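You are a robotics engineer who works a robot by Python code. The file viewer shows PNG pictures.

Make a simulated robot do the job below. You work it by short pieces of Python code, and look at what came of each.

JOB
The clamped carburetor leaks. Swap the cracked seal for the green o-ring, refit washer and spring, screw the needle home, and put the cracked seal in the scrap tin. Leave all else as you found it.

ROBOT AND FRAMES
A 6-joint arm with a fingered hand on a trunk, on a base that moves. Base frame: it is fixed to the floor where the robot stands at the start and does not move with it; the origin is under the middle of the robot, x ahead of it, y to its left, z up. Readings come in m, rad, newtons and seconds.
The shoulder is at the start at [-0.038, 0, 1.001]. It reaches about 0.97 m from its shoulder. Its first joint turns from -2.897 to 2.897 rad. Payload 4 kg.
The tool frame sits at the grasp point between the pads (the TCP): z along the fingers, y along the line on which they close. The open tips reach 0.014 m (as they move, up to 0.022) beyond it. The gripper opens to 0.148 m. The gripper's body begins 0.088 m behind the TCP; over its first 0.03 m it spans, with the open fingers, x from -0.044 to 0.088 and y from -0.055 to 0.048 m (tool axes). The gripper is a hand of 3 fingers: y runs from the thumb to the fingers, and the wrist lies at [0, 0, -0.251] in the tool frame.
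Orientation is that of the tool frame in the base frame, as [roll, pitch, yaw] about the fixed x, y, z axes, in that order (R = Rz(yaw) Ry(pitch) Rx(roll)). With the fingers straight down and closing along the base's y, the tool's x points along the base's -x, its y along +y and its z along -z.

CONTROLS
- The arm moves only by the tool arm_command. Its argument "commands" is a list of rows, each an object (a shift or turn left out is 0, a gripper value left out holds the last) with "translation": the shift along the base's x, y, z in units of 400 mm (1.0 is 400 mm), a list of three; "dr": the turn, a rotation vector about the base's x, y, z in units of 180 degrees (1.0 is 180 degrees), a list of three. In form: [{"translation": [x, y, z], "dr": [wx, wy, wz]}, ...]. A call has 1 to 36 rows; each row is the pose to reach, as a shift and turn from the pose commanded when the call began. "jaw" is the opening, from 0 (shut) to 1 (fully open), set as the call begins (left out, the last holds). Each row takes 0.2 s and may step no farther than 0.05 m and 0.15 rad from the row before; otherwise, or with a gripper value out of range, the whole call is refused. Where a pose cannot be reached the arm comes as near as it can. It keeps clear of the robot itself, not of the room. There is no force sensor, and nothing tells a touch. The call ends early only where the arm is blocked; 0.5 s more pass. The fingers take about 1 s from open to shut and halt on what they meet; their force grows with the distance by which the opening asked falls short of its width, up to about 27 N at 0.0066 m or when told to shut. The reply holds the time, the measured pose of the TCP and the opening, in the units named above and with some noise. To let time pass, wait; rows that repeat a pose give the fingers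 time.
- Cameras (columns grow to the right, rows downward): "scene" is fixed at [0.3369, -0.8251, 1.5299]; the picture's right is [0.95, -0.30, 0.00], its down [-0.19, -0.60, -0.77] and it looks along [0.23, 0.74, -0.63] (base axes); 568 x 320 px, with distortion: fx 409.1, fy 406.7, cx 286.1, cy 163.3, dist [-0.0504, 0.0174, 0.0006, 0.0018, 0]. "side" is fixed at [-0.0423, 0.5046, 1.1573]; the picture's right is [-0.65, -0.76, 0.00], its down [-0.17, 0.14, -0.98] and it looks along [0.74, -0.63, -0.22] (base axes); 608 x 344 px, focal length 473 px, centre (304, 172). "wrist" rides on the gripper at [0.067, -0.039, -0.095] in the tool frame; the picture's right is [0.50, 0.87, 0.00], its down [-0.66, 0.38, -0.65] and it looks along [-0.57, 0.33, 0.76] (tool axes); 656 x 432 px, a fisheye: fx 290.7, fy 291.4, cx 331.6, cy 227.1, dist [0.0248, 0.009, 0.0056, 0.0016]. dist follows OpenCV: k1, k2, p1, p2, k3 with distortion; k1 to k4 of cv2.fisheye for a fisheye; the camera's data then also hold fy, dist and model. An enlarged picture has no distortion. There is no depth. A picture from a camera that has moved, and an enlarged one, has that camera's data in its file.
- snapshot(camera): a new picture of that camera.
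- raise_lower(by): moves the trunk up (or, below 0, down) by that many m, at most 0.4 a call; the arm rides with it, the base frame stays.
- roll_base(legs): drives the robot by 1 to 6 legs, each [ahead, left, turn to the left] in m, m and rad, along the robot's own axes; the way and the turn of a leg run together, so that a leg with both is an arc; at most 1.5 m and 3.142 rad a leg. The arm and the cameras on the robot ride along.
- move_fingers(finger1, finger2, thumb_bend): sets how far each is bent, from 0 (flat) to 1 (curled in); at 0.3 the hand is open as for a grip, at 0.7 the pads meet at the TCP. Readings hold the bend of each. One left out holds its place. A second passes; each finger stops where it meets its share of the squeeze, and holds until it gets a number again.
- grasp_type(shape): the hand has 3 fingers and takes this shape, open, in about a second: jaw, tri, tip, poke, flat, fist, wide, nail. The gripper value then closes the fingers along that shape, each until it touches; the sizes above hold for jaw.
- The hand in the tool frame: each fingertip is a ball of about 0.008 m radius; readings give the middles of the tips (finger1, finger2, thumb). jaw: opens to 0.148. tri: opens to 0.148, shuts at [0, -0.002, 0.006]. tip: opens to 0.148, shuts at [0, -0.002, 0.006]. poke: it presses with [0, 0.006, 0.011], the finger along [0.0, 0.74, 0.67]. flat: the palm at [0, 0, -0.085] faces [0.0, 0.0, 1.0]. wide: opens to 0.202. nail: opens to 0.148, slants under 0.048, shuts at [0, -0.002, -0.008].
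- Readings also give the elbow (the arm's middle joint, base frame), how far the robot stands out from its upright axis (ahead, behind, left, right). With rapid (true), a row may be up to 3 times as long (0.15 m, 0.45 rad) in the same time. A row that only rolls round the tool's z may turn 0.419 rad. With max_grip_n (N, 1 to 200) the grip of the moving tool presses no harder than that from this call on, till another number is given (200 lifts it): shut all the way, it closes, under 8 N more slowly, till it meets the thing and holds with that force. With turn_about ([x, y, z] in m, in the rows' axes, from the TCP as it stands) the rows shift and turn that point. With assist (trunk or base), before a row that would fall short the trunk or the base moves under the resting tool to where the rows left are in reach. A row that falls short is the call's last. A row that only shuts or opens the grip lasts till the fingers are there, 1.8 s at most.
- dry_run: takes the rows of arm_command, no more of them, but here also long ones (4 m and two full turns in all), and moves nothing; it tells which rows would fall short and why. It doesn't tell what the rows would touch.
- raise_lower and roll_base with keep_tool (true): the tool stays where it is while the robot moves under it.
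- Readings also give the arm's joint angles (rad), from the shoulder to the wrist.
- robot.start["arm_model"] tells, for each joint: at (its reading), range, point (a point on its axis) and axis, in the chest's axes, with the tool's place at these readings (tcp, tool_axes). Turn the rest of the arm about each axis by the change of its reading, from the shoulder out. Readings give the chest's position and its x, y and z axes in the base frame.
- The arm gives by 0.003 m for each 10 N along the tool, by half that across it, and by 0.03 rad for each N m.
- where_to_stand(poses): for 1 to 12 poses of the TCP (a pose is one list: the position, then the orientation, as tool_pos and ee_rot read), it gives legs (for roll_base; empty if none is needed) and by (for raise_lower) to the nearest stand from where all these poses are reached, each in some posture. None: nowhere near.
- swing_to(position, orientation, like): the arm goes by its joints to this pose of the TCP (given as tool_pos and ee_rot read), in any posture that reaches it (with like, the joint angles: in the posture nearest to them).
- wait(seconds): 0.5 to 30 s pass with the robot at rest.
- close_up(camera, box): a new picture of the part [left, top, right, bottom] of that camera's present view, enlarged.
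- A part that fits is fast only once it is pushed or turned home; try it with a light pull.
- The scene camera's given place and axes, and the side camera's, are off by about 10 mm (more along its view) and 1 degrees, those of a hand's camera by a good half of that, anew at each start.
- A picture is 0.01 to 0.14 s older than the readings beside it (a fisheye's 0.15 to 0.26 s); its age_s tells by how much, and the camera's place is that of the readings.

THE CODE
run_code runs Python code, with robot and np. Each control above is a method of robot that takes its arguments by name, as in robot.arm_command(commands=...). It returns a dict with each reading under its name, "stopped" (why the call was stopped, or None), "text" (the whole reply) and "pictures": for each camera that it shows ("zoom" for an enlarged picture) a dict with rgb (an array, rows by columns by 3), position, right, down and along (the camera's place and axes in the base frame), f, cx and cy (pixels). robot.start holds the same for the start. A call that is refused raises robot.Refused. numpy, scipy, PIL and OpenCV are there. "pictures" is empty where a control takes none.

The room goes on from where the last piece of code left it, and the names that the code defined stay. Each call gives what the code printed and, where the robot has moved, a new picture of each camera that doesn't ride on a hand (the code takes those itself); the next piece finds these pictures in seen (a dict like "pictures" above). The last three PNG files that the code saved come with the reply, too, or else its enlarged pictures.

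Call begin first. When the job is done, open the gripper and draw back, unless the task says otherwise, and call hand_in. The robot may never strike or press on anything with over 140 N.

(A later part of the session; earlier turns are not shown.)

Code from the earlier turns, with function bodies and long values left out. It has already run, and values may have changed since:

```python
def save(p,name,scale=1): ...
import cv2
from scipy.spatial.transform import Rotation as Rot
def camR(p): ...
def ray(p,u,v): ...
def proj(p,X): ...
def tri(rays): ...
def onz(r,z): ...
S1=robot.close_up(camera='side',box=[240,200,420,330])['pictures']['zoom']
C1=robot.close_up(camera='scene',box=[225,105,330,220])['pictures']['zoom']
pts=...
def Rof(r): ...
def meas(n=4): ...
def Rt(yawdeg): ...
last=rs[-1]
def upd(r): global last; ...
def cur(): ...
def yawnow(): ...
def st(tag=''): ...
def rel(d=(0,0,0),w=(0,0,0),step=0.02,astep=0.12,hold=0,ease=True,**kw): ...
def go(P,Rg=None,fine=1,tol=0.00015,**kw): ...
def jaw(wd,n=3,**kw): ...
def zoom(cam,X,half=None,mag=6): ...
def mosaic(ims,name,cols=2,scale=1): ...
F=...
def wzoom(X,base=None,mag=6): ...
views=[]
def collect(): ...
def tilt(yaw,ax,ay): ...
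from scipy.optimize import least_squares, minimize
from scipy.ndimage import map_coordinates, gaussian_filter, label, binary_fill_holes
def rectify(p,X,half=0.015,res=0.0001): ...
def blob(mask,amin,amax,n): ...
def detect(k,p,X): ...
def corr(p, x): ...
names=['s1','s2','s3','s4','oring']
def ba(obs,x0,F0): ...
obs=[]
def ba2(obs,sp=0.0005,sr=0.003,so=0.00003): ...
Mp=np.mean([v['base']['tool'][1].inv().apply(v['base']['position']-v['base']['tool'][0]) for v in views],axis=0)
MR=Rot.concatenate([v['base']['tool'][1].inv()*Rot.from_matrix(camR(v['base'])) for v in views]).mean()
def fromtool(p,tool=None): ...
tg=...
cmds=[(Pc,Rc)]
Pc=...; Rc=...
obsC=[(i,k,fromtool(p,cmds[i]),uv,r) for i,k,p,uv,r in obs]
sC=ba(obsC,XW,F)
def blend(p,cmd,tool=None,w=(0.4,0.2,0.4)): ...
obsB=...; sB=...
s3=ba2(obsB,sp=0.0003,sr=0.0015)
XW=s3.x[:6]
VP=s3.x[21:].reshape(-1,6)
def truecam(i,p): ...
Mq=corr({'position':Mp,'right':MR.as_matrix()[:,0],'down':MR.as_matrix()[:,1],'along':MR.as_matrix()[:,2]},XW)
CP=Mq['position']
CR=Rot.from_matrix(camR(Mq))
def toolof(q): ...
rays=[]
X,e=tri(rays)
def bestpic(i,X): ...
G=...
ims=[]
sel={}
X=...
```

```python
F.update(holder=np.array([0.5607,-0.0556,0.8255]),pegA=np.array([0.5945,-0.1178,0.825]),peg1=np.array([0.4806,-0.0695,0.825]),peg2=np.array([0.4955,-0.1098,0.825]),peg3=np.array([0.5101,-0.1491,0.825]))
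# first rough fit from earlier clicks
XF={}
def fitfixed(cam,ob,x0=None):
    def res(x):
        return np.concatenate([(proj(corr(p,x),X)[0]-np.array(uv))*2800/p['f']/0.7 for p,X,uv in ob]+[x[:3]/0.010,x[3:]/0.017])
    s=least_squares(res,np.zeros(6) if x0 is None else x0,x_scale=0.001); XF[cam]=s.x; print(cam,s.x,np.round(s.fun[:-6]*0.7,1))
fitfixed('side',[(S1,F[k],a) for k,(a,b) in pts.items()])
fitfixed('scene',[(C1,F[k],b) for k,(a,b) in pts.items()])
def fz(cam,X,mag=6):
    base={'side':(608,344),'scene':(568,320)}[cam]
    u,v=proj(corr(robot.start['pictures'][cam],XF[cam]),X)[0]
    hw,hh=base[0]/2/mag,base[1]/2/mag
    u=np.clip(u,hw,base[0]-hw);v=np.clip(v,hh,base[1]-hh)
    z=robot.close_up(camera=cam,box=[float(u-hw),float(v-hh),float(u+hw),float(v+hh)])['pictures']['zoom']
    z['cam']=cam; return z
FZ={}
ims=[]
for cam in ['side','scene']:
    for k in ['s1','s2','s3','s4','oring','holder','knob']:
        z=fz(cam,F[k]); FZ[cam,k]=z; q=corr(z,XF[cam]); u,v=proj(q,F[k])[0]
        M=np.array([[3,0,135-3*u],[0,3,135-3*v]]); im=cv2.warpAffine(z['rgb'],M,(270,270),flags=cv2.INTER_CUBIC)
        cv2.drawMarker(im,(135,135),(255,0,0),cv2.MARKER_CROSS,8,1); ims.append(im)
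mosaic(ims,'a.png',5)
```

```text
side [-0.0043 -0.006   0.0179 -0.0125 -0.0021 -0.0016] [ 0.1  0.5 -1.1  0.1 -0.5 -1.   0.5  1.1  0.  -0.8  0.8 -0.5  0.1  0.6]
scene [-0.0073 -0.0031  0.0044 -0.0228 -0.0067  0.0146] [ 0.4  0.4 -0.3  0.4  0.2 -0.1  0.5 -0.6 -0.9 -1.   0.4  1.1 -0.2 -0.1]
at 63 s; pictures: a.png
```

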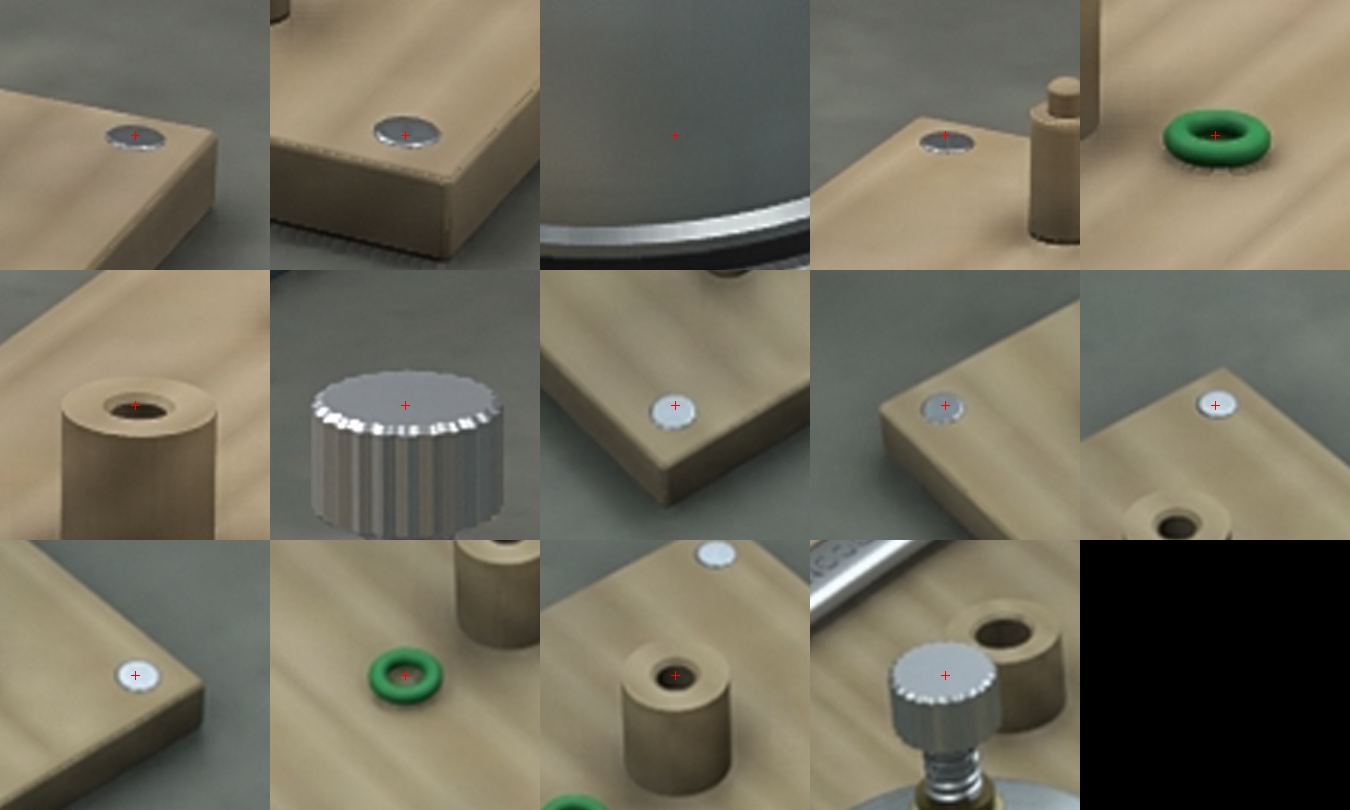

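```python
cl={'side':{'s1':(135,137),'s2':(137,131),'s4':(136,142),'oring':(137,138),'holder':(139,136),'knob':(137,129)},
'scene':{'s1':(133,141),'s2':(133,138),'s3':(137,134),'s4':(138,136),'oring':(136,135),'holder':(136,134),'knob':(134,131)}}
FO={}
for cam in cl:
    ob=[]
    for k,(a,b) in cl[cam].items():
        z=FZ[cam,k]; u,v=proj(corr(z,XF[cam]),F[k])[0]; ob.append((z,F[k].copy(),(u+(a-135)/3,v+(b-135)/3)))
    FO[cam]=ob
for cam in cl: fitfixed(cam,FO[cam])
print(tri([ray(corr(FO[c][-1][0],XF[c]),*FO[c][-1][2]) for c in cl]))
def elev(q,X,hw=0.02,hh=0.02,res=0.00005,grid=True):
    # picture rectified on the vertical plane through X that faces the camera
    X=np.array(X,float); d=X-q['position']; d[2]=0; d/=np.linalg.norm(d); rt=np.array([d[1],-d[0],0])
    nw,nh=int(round(2*hw/res)),int(round(2*hh/res))
    a=(np.arange(nw)-nw/2)*res; b=(np.arange(nh)-nh/2)*res
    Gd=X+a[None,:,None]*rt-b[:,None,None]*np.array([0,0,1.])
    uv=proj(q,Gd.reshape(-1,3)).reshape(nh,nw,2).astype(np.float32)
    im=cv2.remap(np.asarray(q['rgb']),uv[...,0],uv[...,1],cv2.INTER_CUBIC)
    if grid:
        for zz in np.arange(np.ceil((X[2]-hh)*1000),(X[2]+hh)*1000):
            r=int(round(nh/2-(zz/1000-X[2])/res)); big=zz%5==0
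            cv2.line(im,(0,r),(14 if big else 6,r),(255,255,0),1); cv2.line(im,(nw-(14 if big else 6),r),(nw,r),(255,255,0),1)
            if big: cv2.putText(im,'%d'%zz,(16,r+4),cv2.FONT_HERSHEY_SIMPLEX,0.4,(255,255,0),1)
        for s_ in np.arange(-int(hw*1000),int(hw*1000)+1):
            c=int(round(nw/2+s_/1000/res)); cv2.line(im,(c,nh-(14 if s_%5==0 else 6)),(c,nh),(255,255,0),1)
        im[::6,nw//2]=(255,0,0)
    return im
def cam(c,X,mag=6):
    return corr(fz(c,X,mag),XF[c])
KX=F['knob'].copy()
X=KX+[0,0,-0.017]
mosaic([elev(cam('side',X),X,0.015,0.022),elev(cam('scene',X),X,0.015,0.022)],'a.png')
```

```text
side [-0.0042 -0.0015  0.0153 -0.0066 -0.0022  0.0002] [ 0.1 -0.1 -0.1 -0.   0.3  0.1  0.1 -0.4 -0.5  0.5  0.2 -0. ]
scene [-0.0033 -0.0053  0.0091 -0.0252 -0.0107  0.0151] [ 0.1 -0.4  0.1 -0.5  0.2 -0.1  0.1  0.3 -0.1  0.3  0.1  0.4 -0.4  0.1]
(array([0.4933, 0.0682, 0.9293]), [3.533998193620373e-05, 3.533998193643083e-05])
at 63 s; pictures: a.png
```

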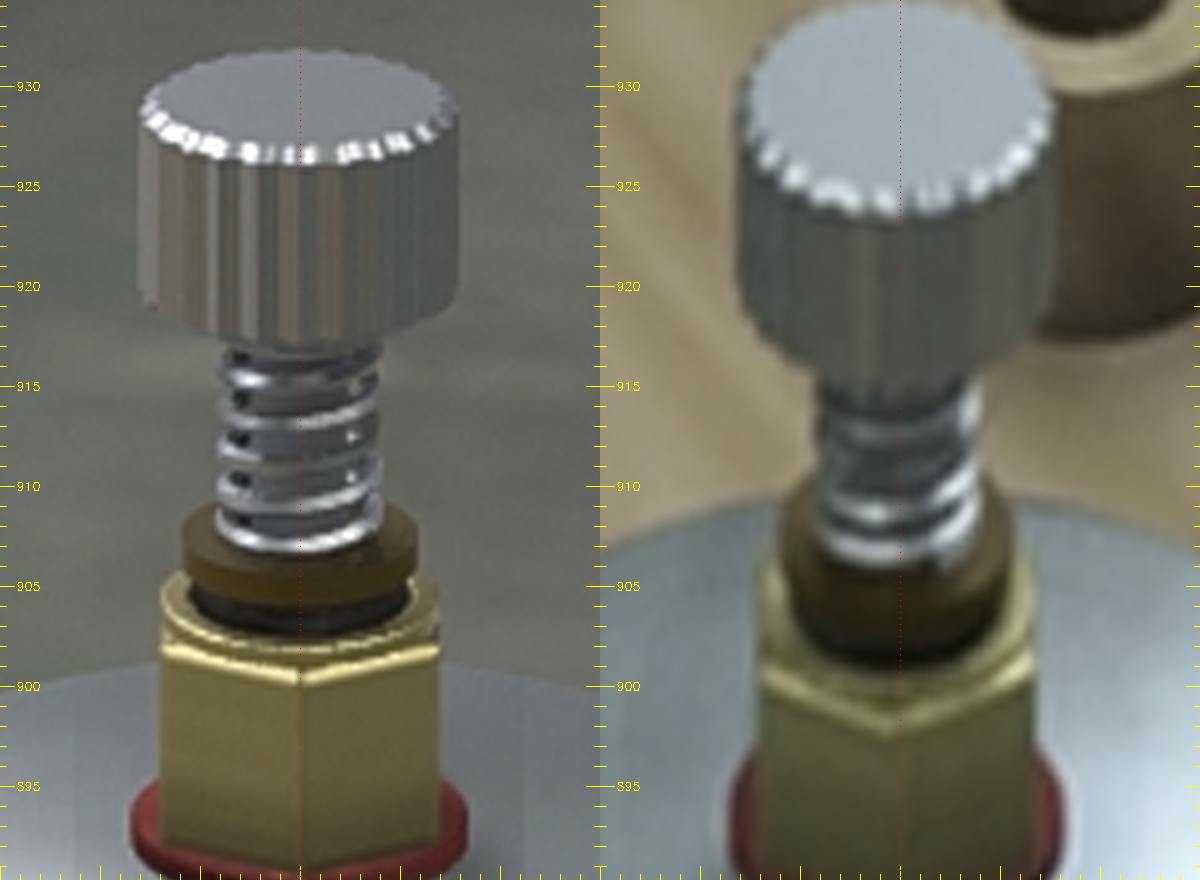

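```python
Pc,Rc=cmds[-1]; Pc=Pc.copy()
def rel(d=(0,0,0),w=(0,0,0),step=0.02,astep=0.12,hold=0,**kw):
    global Pc,Rc
    d=np.array(d,float);w=np.array(w,float)
    n=max(1,int(np.ceil(np.linalg.norm(d)/step-1e-9)),int(np.ceil(np.linalg.norm(w)/astep-1e-9)))
    k=int(np.ceil(n/(35-hold))); m=int(np.ceil(n/k))
    for j in range(k):
        rows=[{'translation':list(d/k*(i+1)/m/0.4),'dr':list(w/k*(i+1)/m/np.pi)} for i in range(m)]
        if j==k-1: rows+= [rows[-1]]*hold
        r=upd(robot.arm_command(commands=rows,**kw))
        Pc=Pc+d/k; Rc=Rot.from_rotvec(w/k)*Rc
        if r.get('stopped'): print(r['text']); raise RuntimeError('stopped')
    return r
YAW=45.0
def go(P=None,yaw=None,tl=(0,0),**kw):
    # absolute commanded pose; yaw is unwrapped, in degrees
    global YAW
    d=np.zeros(3) if P is None else np.array(P,float)-Pc
    if yaw is None: return rel(d,**kw)
    dy=yaw-YAW
    if abs(dy)>120:
        n=int(np.ceil(abs(dy)/120)); P0=Pc.copy(); y0=YAW
        for i in range(n): r=go(P0+d*(i+1)/n,y0+dy*(i+1)/n,tl,**kw)
        return r
    w=(tilt(yaw,*tl)*Rc.inv()).as_rotvec(); YAW=yaw
    return rel(d,w,**kw)
def st(tag=''):
    p,R=cur()
    print(tag,'t',last['t'],'cmd',np.round(Pc*1000,1),'yaw',round(YAW,1),'meas-cmd',np.round((p-Pc)*1000,1),np.round((R*Rc.inv()).as_rotvec()*1000,1),'w',last['grip_width'],'tips',np.round(np.array(last['fingertips'])*1000,1).tolist(),'j7',last['joint angles'][-1])
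go([0.4932,0.0683,0.99],50); st()
A=[]
for sh in ['jaw','tri','tip','nail']:
    upd(robot.grasp_type(shape=sh)); 
    r=jaw(0.016,7); st(sh)
    X=Pc.copy(); A.append(elev(cam('side',X,4),X+[0,0,0.01],0.033,0.03,0.0001))
mosaic(A,'a.png')
```

```text
t 64.3 cmd [493.2  68.3 990. ] yaw 50 meas-cmd [-0.7  0.1  0.5] [ 1.9 -2.4 -0.1] w 0.1476 tips [[70.5, 40.9, 5.5], [-70.9, 41.4, 5.8], [0.3, -82.2, 5.7]] j7 -2.293
jaw t 69.0 cmd [493.2  68.3 990. ] yaw 50 meas-cmd [-0.7 -0.3  0.6] [ 4.1 -1.4 -0.1] w 0.0151 tips [[13.9, 8.0, 6.0], [-12.9, 7.8, 5.9], [0.1, -15.4, 5.9]] j7 -2.295
tri t 73.5 cmd [493.2  68.3 990. ] yaw 50 meas-cmd [-0.7 -0.3  0.6] [ 4.1 -1.4 -0.1] w 0.0155 tips [[14.3, 7.1, 5.7], [-13.9, 7.5, 6.0], [0.3, -16.4, 6.3]] j7 -2.295
tip t 78.4 cmd [493.2  68.3 990. ] yaw 50 meas-cmd [-0.7 -0.3  0.6] [ 4.1 -1.4 -0.1] w 0.0173 tips [[13.1, 7.5, 5.4], [-13.8, 6.9, 6.4], [0.1, -16.6, 5.7]] j7 -2.295
nail t 83.3 cmd [493.2  68.3 990. ] yaw 50 meas-cmd [-0.7 -0.3  0.6] [ 4.1 -1.4 -0.1] w 0.0155 tips [[12.5, 8.3, -7.3], [-13.7, 7.9, -7.6], [0.3, -15.8, -7.9]] j7 -2.295
at 83 s; pictures: scene, side, a.png
```

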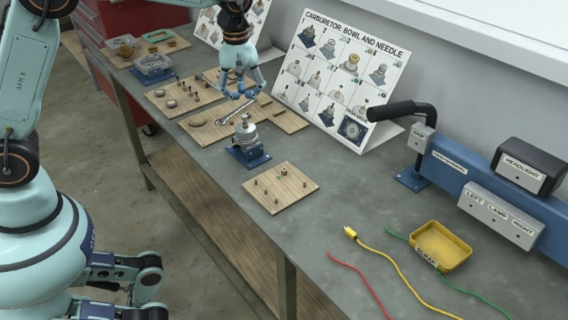

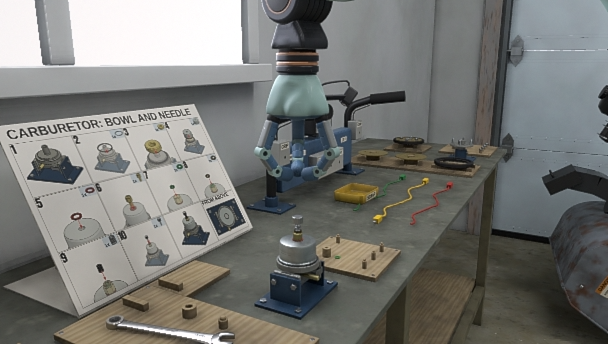

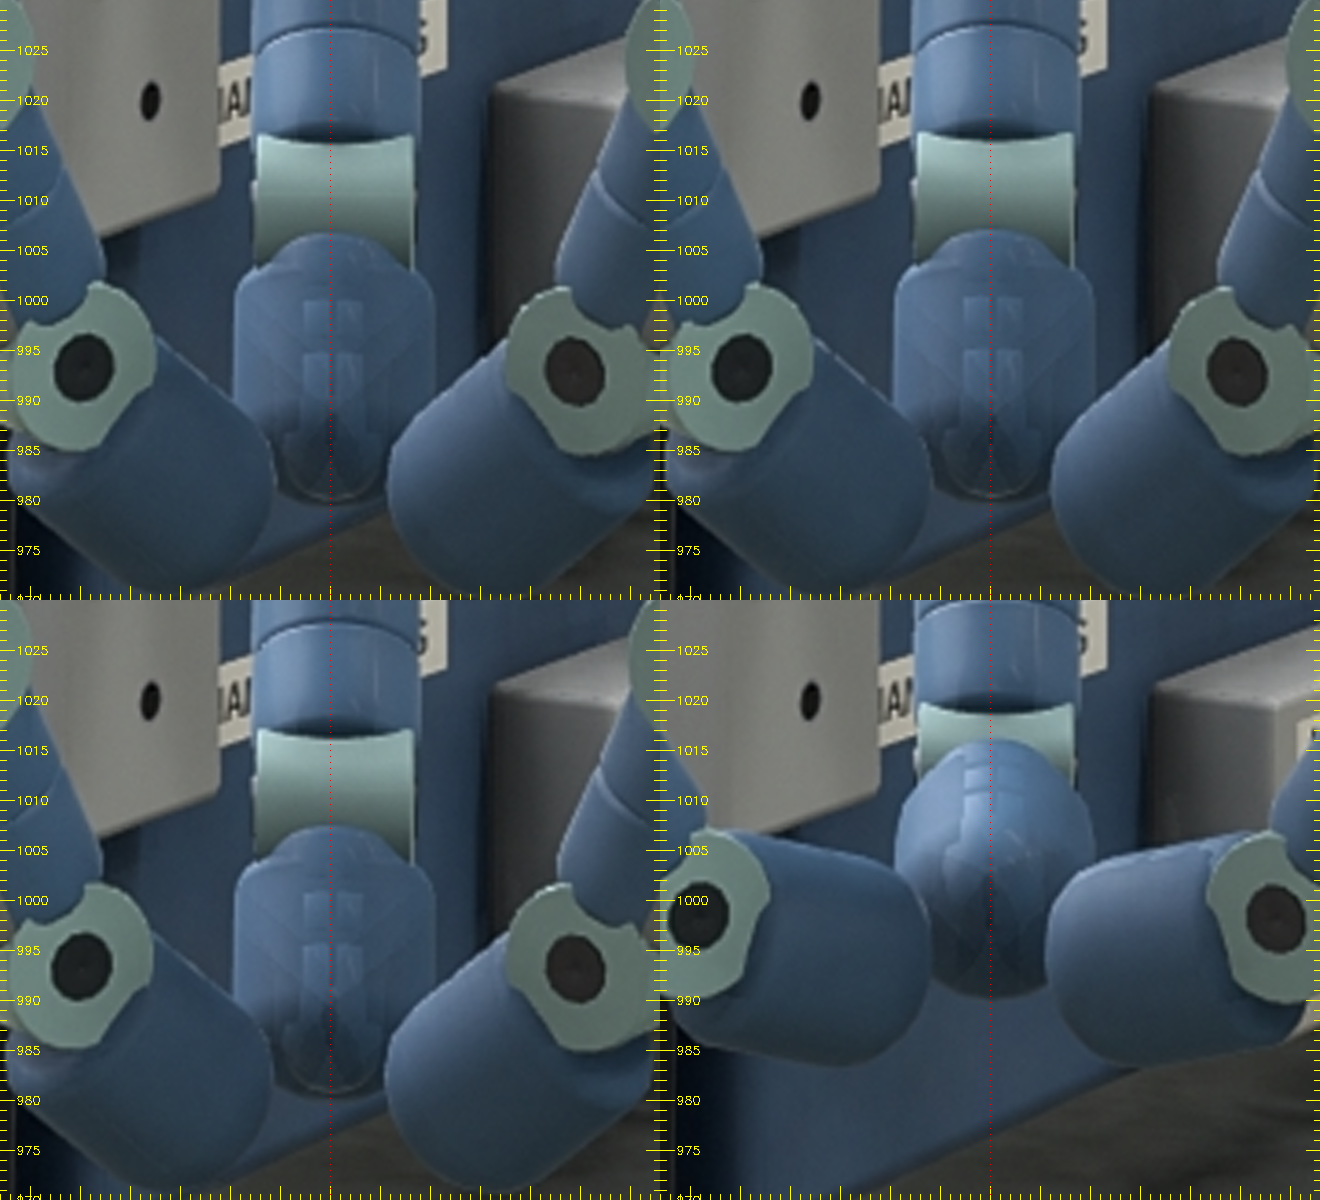

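```python
go([0.4932,0.0683,0.97],20.8,hold=2)
A=[]
for wd in [0.024,0.011]:
    r=jaw(wd,6); st()
    X=Pc+[0,0,0.004]; q=cam('side',X,6); im=elev(q,X,0.033,0.016,0.00005)
    A.append(im)
mosaic(A,'a.png',1)
```

```text
t 86.6 cmd [493.2  68.3 970. ] yaw 20.8 meas-cmd [-1.5 -0.9 -0.2] [ 2.4  0.9 -2.4] w 0.0233 tips [[16.7, 10.5, -8.9], [-18.0, 9.7, -8.4], [-0.1, -20.4, -7.4]] j7 -1.782
 t 88.4 cmd [493.2  68.3 970. ] yaw 20.8 meas-cmd [-1.5 -0.9 -0.2] [ 2.4  0.9 -2.4] w 0.0116 tips [[10.6, 8.3, -8.0], [-10.6, 6.2, -7.4], [-0.5, -14.5, -7.7]] j7 -1.782
at 88 s; pictures: scene, side, a.png
```

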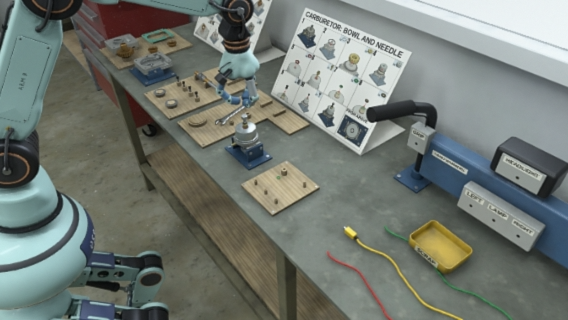

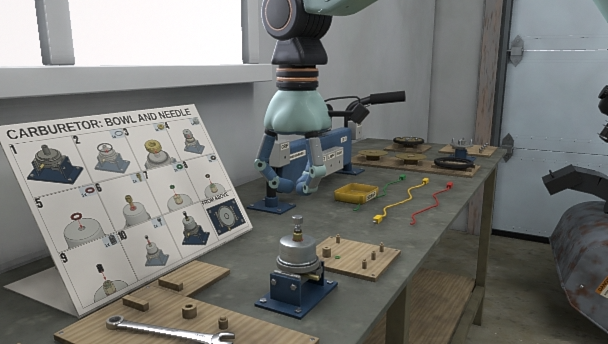

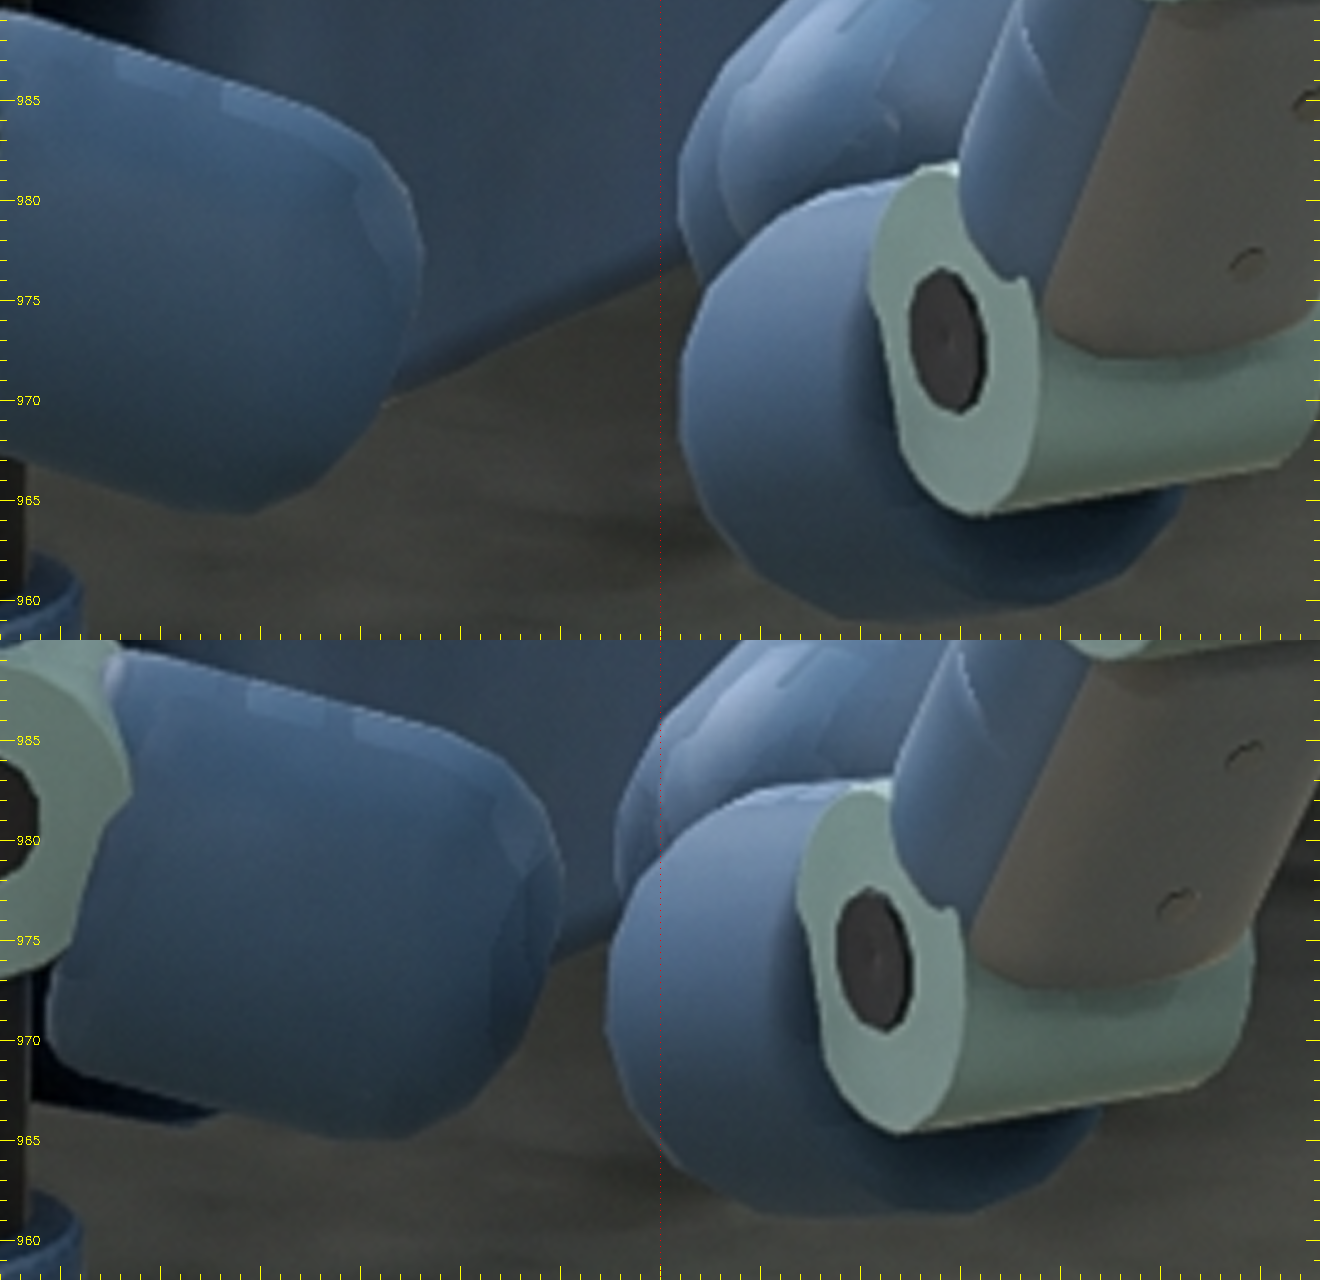

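```python
def circ(T=None):
    T=np.array(last['fingertips'])*1000 if T is None else T
    A=2*(T[1:,:2]-T[0,:2]); b=(T[1:,:2]**2).sum(1)-(T[0,:2]**2).sum()
    c=np.linalg.solve(A,b); return np.round(c,2),round(float(np.linalg.norm(T[0,:2]-c)),2),np.round(T[:,2],1)
jaw(0.03,5)
go([0.4935,0.0685,0.94],20.8,hold=1,step=0.01)
A=[]
for z in [0.922,0.926,0.929,0.931,0.9325,0.934]:
    go([0.4935,0.0685,z],step=0.005,hold=1)
    jaw(0.0,10,max_grip_n=3); st(); print('  z',z,circ())
    X=np.array([0.4932,0.0683,0.932]); A.append(elev(cam('side',X),X,0.022,0.016,0.0001))
    jaw(0.028,5)
mosaic(A,'a.png',3)
```

```text
t 95.2 cmd [493.5  68.5 922. ] yaw 20.8 meas-cmd [ 0.8 -0.8 -1. ] [ 2.4  0.9 -2.4] w 0.0136 tips [[13.4, 7.7, -8.2], [-11.9, 7.2, -7.6], [-0.4, -14.8, -7.4]] j7 -1.782
  z 0.922 (array([ 0.9 , -0.12]), 14.74, array([-8.2, -7.6, -7.4]))
 t 100.5 cmd [493.5  68.5 926. ] yaw 20.8 meas-cmd [-0.6  0.1  0.5] [ 2.4  0.9 -2.4] w 0.012 tips [[12.0, 7.0, -7.7], [-11.3, 7.2, -8.7], [-0.3, -12.9, -8.6]] j7 -1.782
  z 0.926 (array([0.29, 0.48]), 13.4, array([-7.7, -8.7, -8.6]))
 t 106.0 cmd [493.5  68.5 929. ] yaw 20.8 meas-cmd [-0.6  0.   0.6] [ 2.4  0.9 -2.4] w 0.0095 tips [[11.3, 5.3, -6.9], [-10.3, 6.5, -7.2], [0.0, -12.7, -7.7]] j7 -1.782
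  z 0.929 (array([ 0.16, -0.25]), 12.45, array([-6.9, -7.2, -7.7]))
 t 111.7 cmd [493.5  68.5 931. ] yaw 20.8 meas-cmd [-0.1 -0.1 -1.3] [ 2.4  0.9 -2.4] w 0.0002 tips [[6.5, 4.0, -7.1], [-6.8, 3.1, -6.5], [0.3, -8.3, -7.8]] j7 -1.782
  z 0.931 (array([ 0.12, -0.5 ]), 7.8, array([-7.1, -6.5, -7.8]))
 t 117.0 cmd [493.5  68.5 932.5] yaw 20.8 meas-cmd [-0.4 -0.4 -0.6] [ 2.4  0.9 -2.4] w 0.0 tips [[6.4, 3.7, -7.3], [-6.5, 3.9, -7.5], [0.5, -7.5, -6.9]] j7 -1.782
  z 0.9325 (array([-0.11, -0.03]), 7.5, array([-7.3, -7.5, -6.9]))
 t 122.5 cmd [493.5  68.5 934. ] yaw 20.8 meas-cmd [-0.5  0.1  0.6] [ 2.4  0.9 -2.4] w 0.0 tips [[5.9, 3.2, -6.8], [-6.2, 3.4, -6.6], [0.5, -8.1, -7.6]] j7 -1.782
  z 0.934 (array([-0.22, -0.82]), 7.32, array([-6.8, -6.6, -7.6]))
at 124 s; pictures: scene, side, a.png
```

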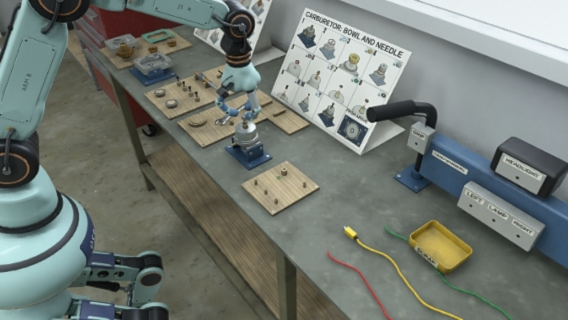

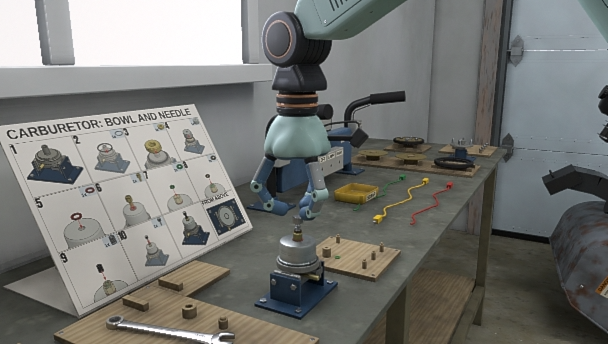

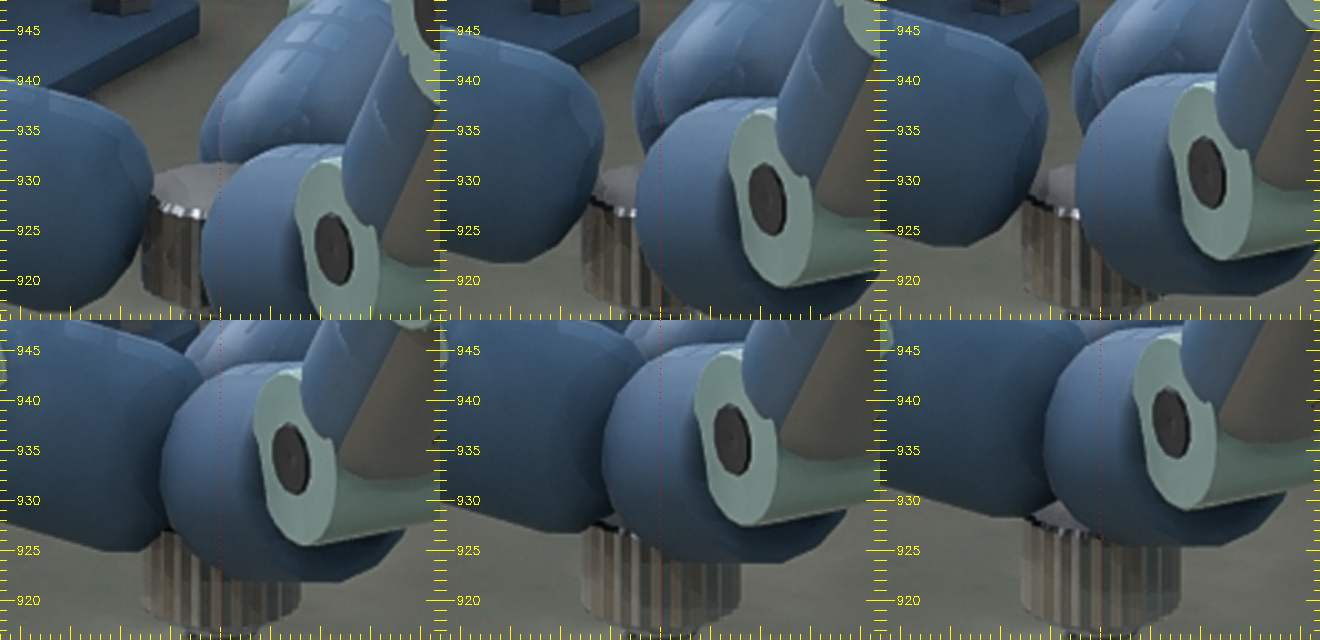

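```python
def wcam(X,mag=6):
    b=robot.snapshot(camera='wrist')['pictures']['wrist']
    u,v=proj(corr(blend(b,(Pc,Rc),cur()),XW),X)[0]; h=328/mag
    box=[max(0,u-h),max(0,v-h),min(656,u+h),min(432,v+h)]
    z=robot.close_up(camera='wrist',box=[float(b) for b in box])['pictures']['zoom']
    z['tool']=cur(); z['cmd']=(Pc.copy(),Rc); z['raw']={k:v for k,v in z.items() if k!='rgb'}
    return corr(blend(z,(Pc,Rc),cur()),XW)
def look(X,name='a.png',hw=0.02,hh=0.015,res=0.00006,mag=5):
    global LS,LC,LW
    X=np.array(X,float)
    LS=cam('side',X);LC=cam('scene',X);LW=wcam(X,mag)
    a=elev(LS,X,hw,hh,res);b=elev(LC,X,hw,hh,res)
    w=LW['rgb'].copy(); u,v=proj(LW,X)[0]; cv2.drawMarker(w,(int(u),int(v)),(255,0,0),cv2.MARKER_CROSS,10,1)
    u,v=proj(LW,toolof(LW)[0])[0]; cv2.drawMarker(w,(int(u),int(v)),(255,255,0),cv2.MARKER_TILTED_CROSS,10,1)
    t,_=rectify(LW,X,hw,res); n=t.shape[0]; cv2.drawMarker(t,(n//2,n//2),(255,0,0),cv2.MARKER_CROSS,14,1)
    H=a.shape[0]; Wd=a.shape[1]
    M=np.zeros((H+max(w.shape[0],n),2*Wd,3),np.uint8); M[:H,:Wd]=a;M[:H,Wd:]=b
    ww=min(Wd,w.shape[1]); M[H:H+w.shape[0],:ww]=w[:,:ww]; M[H:H+n,Wd:Wd+n]=t
    save(M,name)
go([0.4935,0.0685,0.975],step=0.01)
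jaw(0.022,4)
O=F['oring']
go([O[0],O[1],0.975],56.7)
go([O[0],O[1],0.85])
go([O[0],O[1],0.822],step=0.006,hold=2); st()
look(O)
```

```text
t 132.6 cmd [541.8 -65.1 822. ] yaw 56.7 meas-cmd [ 0.9 -0.6 -0.7] [ 2.2 -2.1 -0. ] w 0.0218 tips [[15.9, 10.5, -8.1], [-16.8, 9.5, -7.3], [0.1, -19.0, -8.4]] j7 -2.697
at 133 s; pictures: scene, side, a.png
```

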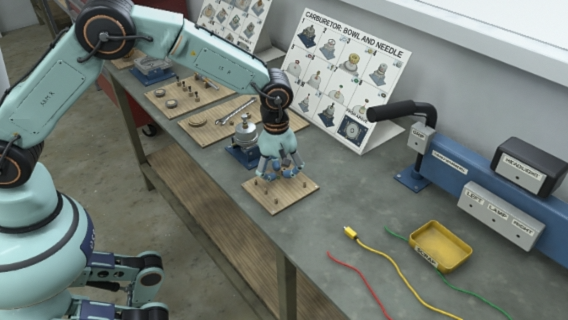

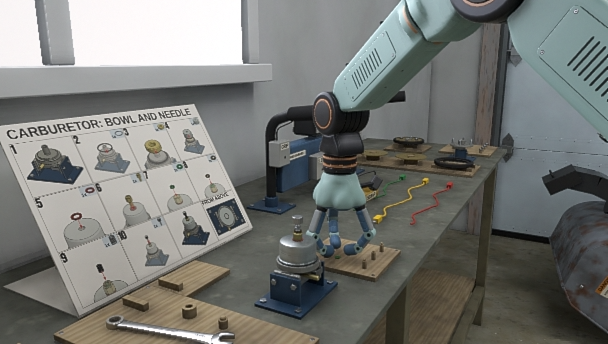

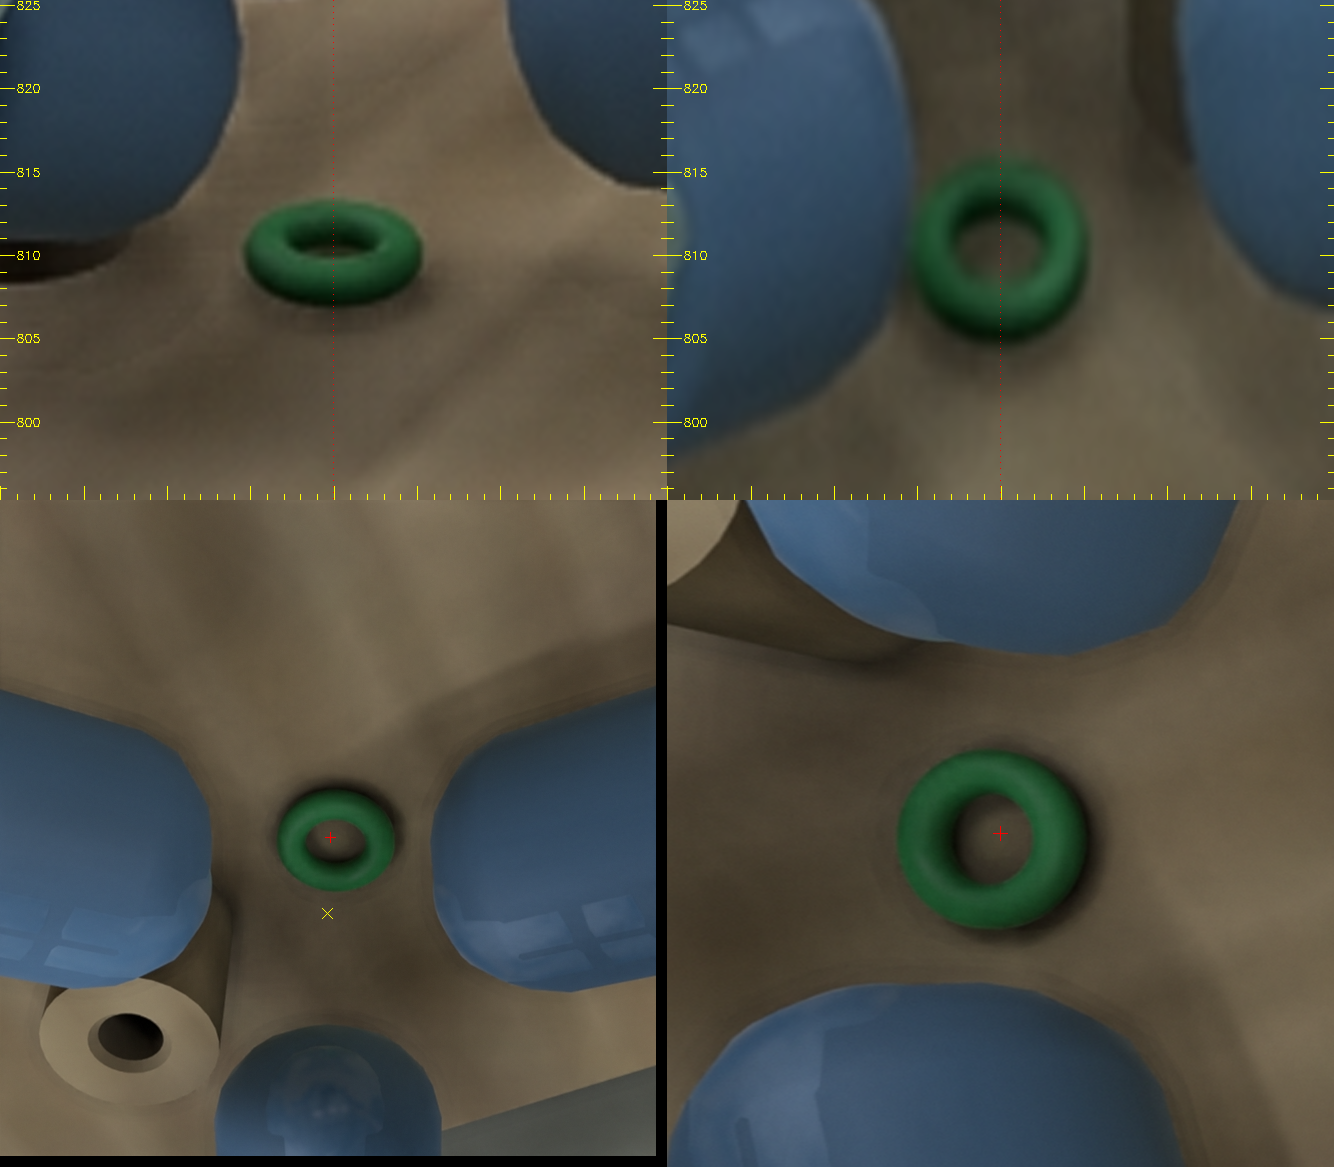

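```python
TOOLCAM={'position':CP,'right':CR.as_matrix()[:,0],'down':CR.as_matrix()[:,1],'along':CR.as_matrix()[:,2]}
def wfix(box=(282,138,382,238)):
    # wrist zoom with a fixed box; camera data given in the TOOL frame
    z=robot.close_up(camera='wrist',box=list(box))['pictures']['zoom']; q=dict(z); q.update(TOOLCAM); return q
def green(q):
    f=gaussian_filter(q['rgb'].astype(float),(1,1,0)); m=(f[...,1]>1.25*f[...,0])&(f[...,1]>1.2*f[...,2])
    L,k=label(m)
    if k==0: return None
    i=np.argmax(np.bincount(L.ravel())[1:])+1; m=binary_fill_holes(L==i); rr,cc=np.nonzero(m); return cc.mean(),rr.mean(),m.sum()
def blueedge(q):
    f=gaussian_filter(q['rgb'].astype(float),(1,1,0)); m=(f[...,2]>1.15*f[...,0]); 
    H,Wd=m.shape
    far=np.argmax(m[H//2+40:,Wd//2-30:Wd//2+30],axis=0).mean()+H//2+40
    l=np.argmax(m[:,60:140],axis=0).mean(); r=np.argmax(m[:,-140:-60],axis=0).mean()
    return round(far,1),round(l,1),round(r,1)
go([O[0]-0.0003,O[1]+0.0004,0.817],step=0.003,hold=2)
ims=[]
for z in [0.817,0.815,0.814,0.813,0.812,0.811,0.810]:
    go([Pc[0],Pc[1],z],step=0.003,hold=3)
    q=wfix(); g=green(q); o,d=ray(q,g[0],g[1])
    e=np.array([0.866,-0.5,0]); t=-(o@e)/(d@e); Xt=o+t*d
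    print(z,'ring in tool (on axis plane)',np.round(Xt*1000,2),'sum',round(z*1000-Xt[2]*1000,2),'area',g[2],blueedge(q),circ(),np.round((cur()[0]-Pc)*1000,1))
    ims.append(q)
mosaic([ims[0],ims[3],ims[-1]],'b.png',3,0.66)
look(O)
```

```text
0.817 ring in tool (on axis plane) [0.34 0.59 8.14] sum 808.86 area 18043 (np.float64(397.6), np.float64(224.5), np.float64(262.1)) (array([-0.15,  0.11]), 19.12, array([-8.1, -7.3, -8.4])) [ 2.1  0.3 -1.2]
0.815 ring in tool (on axis plane) [-0.1  -0.17  6.91] sum 808.09 area 18359 (np.float64(403.6), np.float64(219.3), np.float64(262.0)) (array([-0.15,  0.11]), 19.12, array([-8.1, -7.3, -8.4])) [0.7 1.4 0.2]
0.814 ring in tool (on axis plane) [-0.12 -0.2   4.22] sum 809.78 area 18213 (np.float64(422.2), np.float64(219.4), np.float64(262.1)) (array([-0.15,  0.11]), 19.12, array([-8.1, -7.3, -8.4])) [ 0.3 -0.5  0.7]
0.813 ring in tool (on axis plane) [0.02 0.03 4.64] sum 808.36 area 18654 (np.float64(423.8), np.float64(219.2), np.float64(262.1)) (array([-0.15,  0.11]), 19.12, array([-8.1, -7.3, -8.4])) [-0.1 -0.4  1.3]
0.812 ring in tool (on axis plane) [0.42 0.73 3.1 ] sum 808.9 area 18602 (np.float64(445.1), np.float64(219.2), np.float64(261.9)) (array([-0.15,  0.11]), 19.12, array([-8.1, -7.3, -8.4])) [ 2.3 -0.2 -0.3]
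0.811 ring in tool (on axis plane) [0.39 0.68 2.05] sum 808.95 area 18825 (np.float64(455.1), np.float64(219.1), np.float64(261.9)) (array([-0.15,  0.11]), 19.12, array([-8.1, -7.3, -8.4])) [ 1.7 -1.  -0.2]
0.81 ring in tool (on axis plane) [0.38 0.67 1.04] sum 808.96 area 18994 (np.float64(464.6), np.float64(224.3), np.float64(261.8)) (array([-0.15,  0.11]), 19.12, array([-8.1, -7.3, -8.4])) [ 1.6 -0.5  0.2]
at 140 s; pictures: scene, side, b.png, a.png
```

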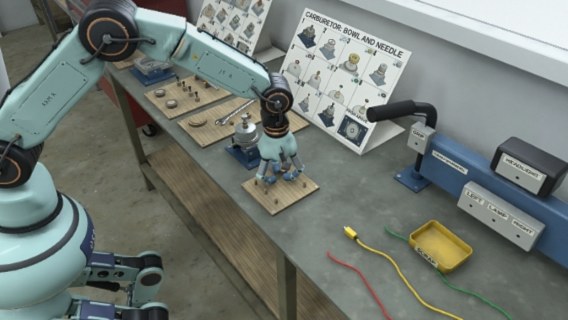

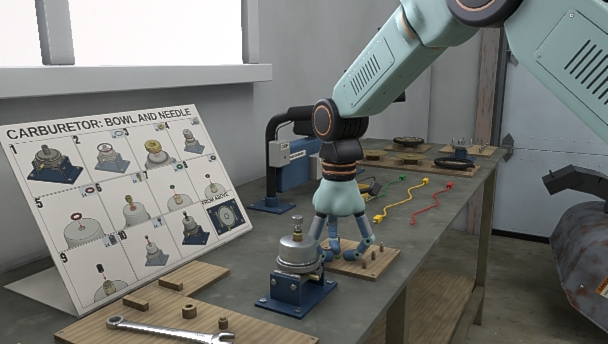

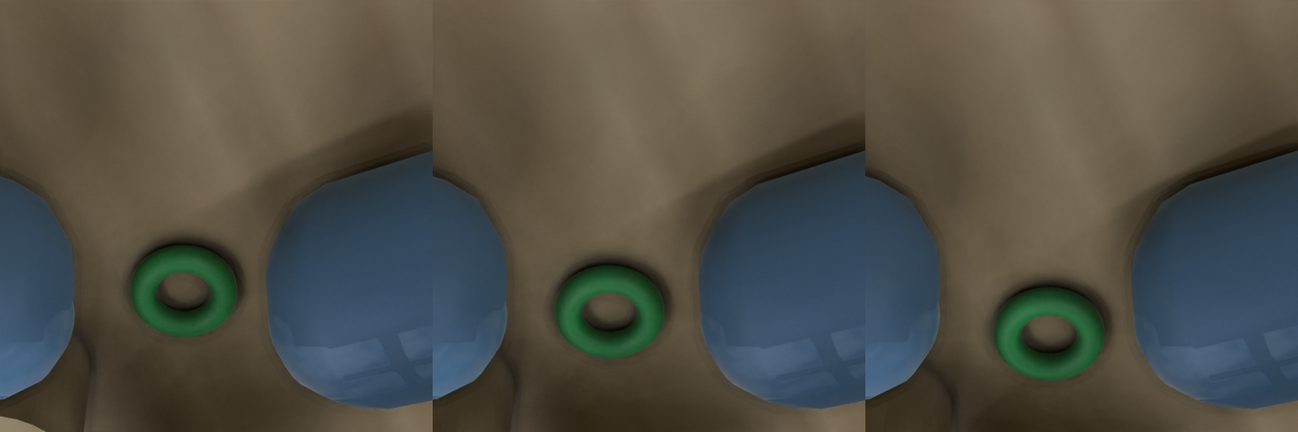

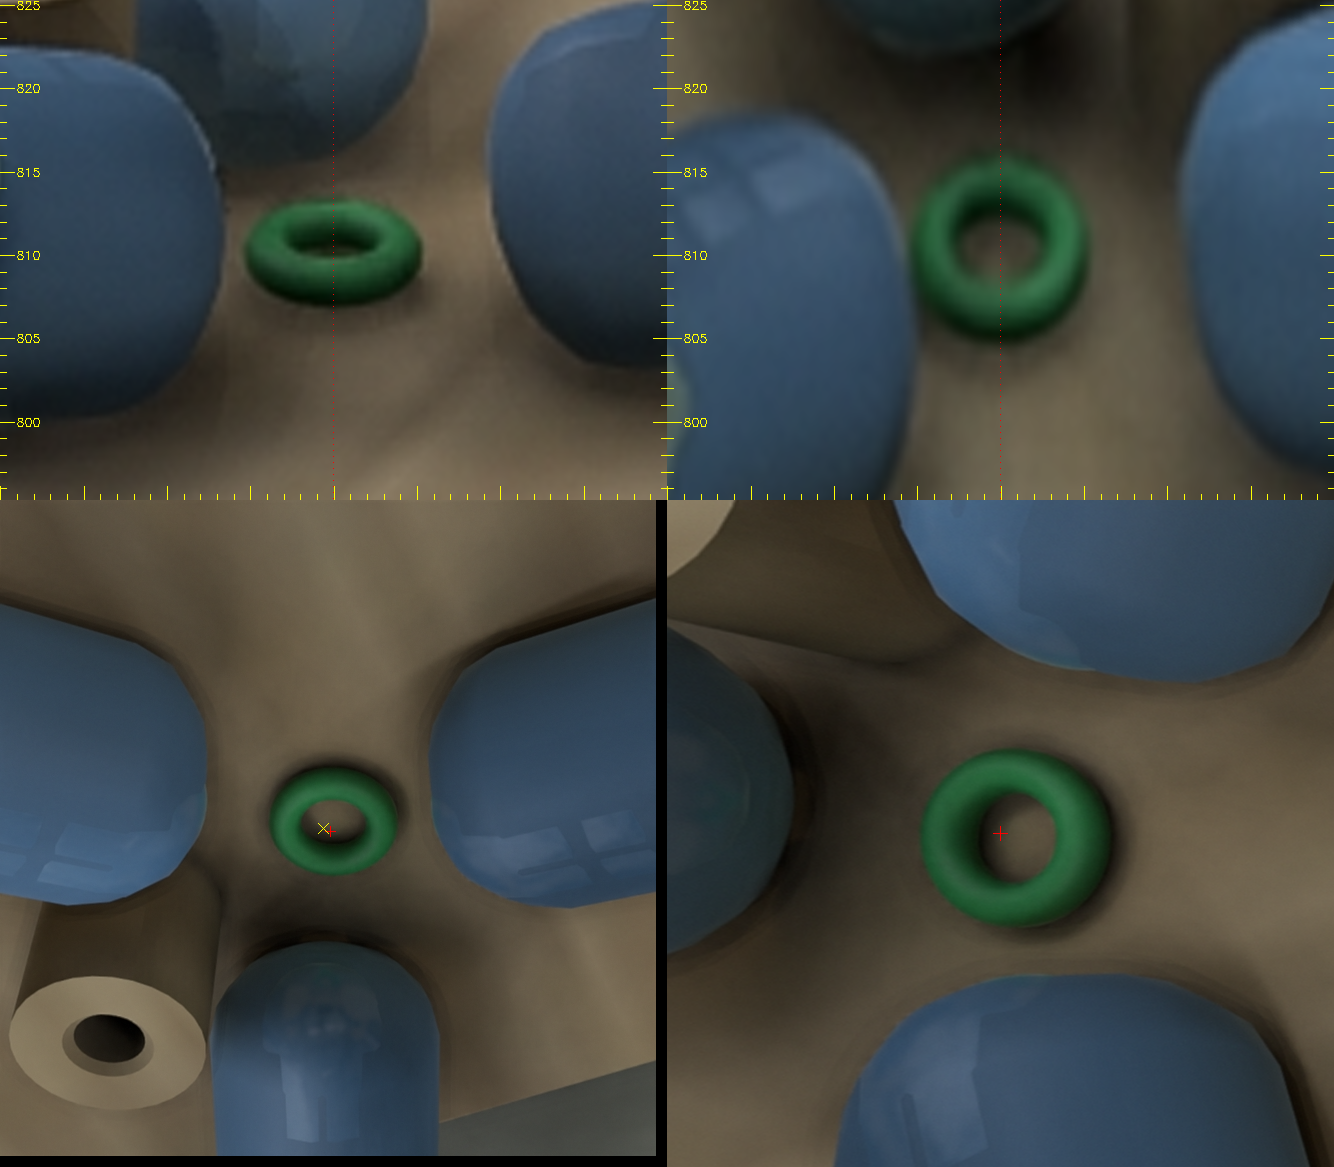

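```python
def ringtool():
    q=wfix(); g=green(q); o,d=ray(q,g[0],g[1])
    e=np.array([0.866,-0.5,0]); t=-(o@e)/(d@e); return o+t*d,q
for z in [0.809,0.808,0.807]:
    go([Pc[0],Pc[1],z],step=0.003,hold=3)
    Xt,q=ringtool()
    print(z,'ring in tool (on axis plane)',np.round(Xt*1000,2),'sum',round(z*1000-Xt[2]*1000,2),blueedge(q),circ(),np.round((cur()[0]-Pc)*1000,1))
    if z*1000-Xt[2]*1000<808.2: break
look(O)
save(robot.snapshot(camera='wrist')['pictures']['wrist'],'b.png',1.5)
```

```text
0.809 ring in tool (on axis plane) [ 0.27  0.47 -1.2 ] sum 810.2 (np.float64(485.0), np.float64(219.0), np.float64(261.9)) (array([-0.15,  0.11]), 19.12, array([-8.1, -7.3, -8.4])) [ 2.7 -0.9  1. ]
0.808 ring in tool (on axis plane) [-0.07 -0.12 -2.07] sum 810.07 (np.float64(473.8), np.float64(223.7), np.float64(263.1)) (array([ 0.25, -0.1 ]), 18.9, array([-8.1, -8.6, -8.4])) [ 0.6 -0.4  1.5]
0.807 ring in tool (on axis plane) [-0.06 -0.1  -2.24] sum 809.24 (np.float64(476.5), np.float64(229.1), np.float64(258.2)) (array([-0.41, -0.47]), 18.54, array([-7.8, -8.6, -8.4])) [ 0.4 -0.3  2.6]
at 143 s; pictures: scene, side, a.png, b.png
```

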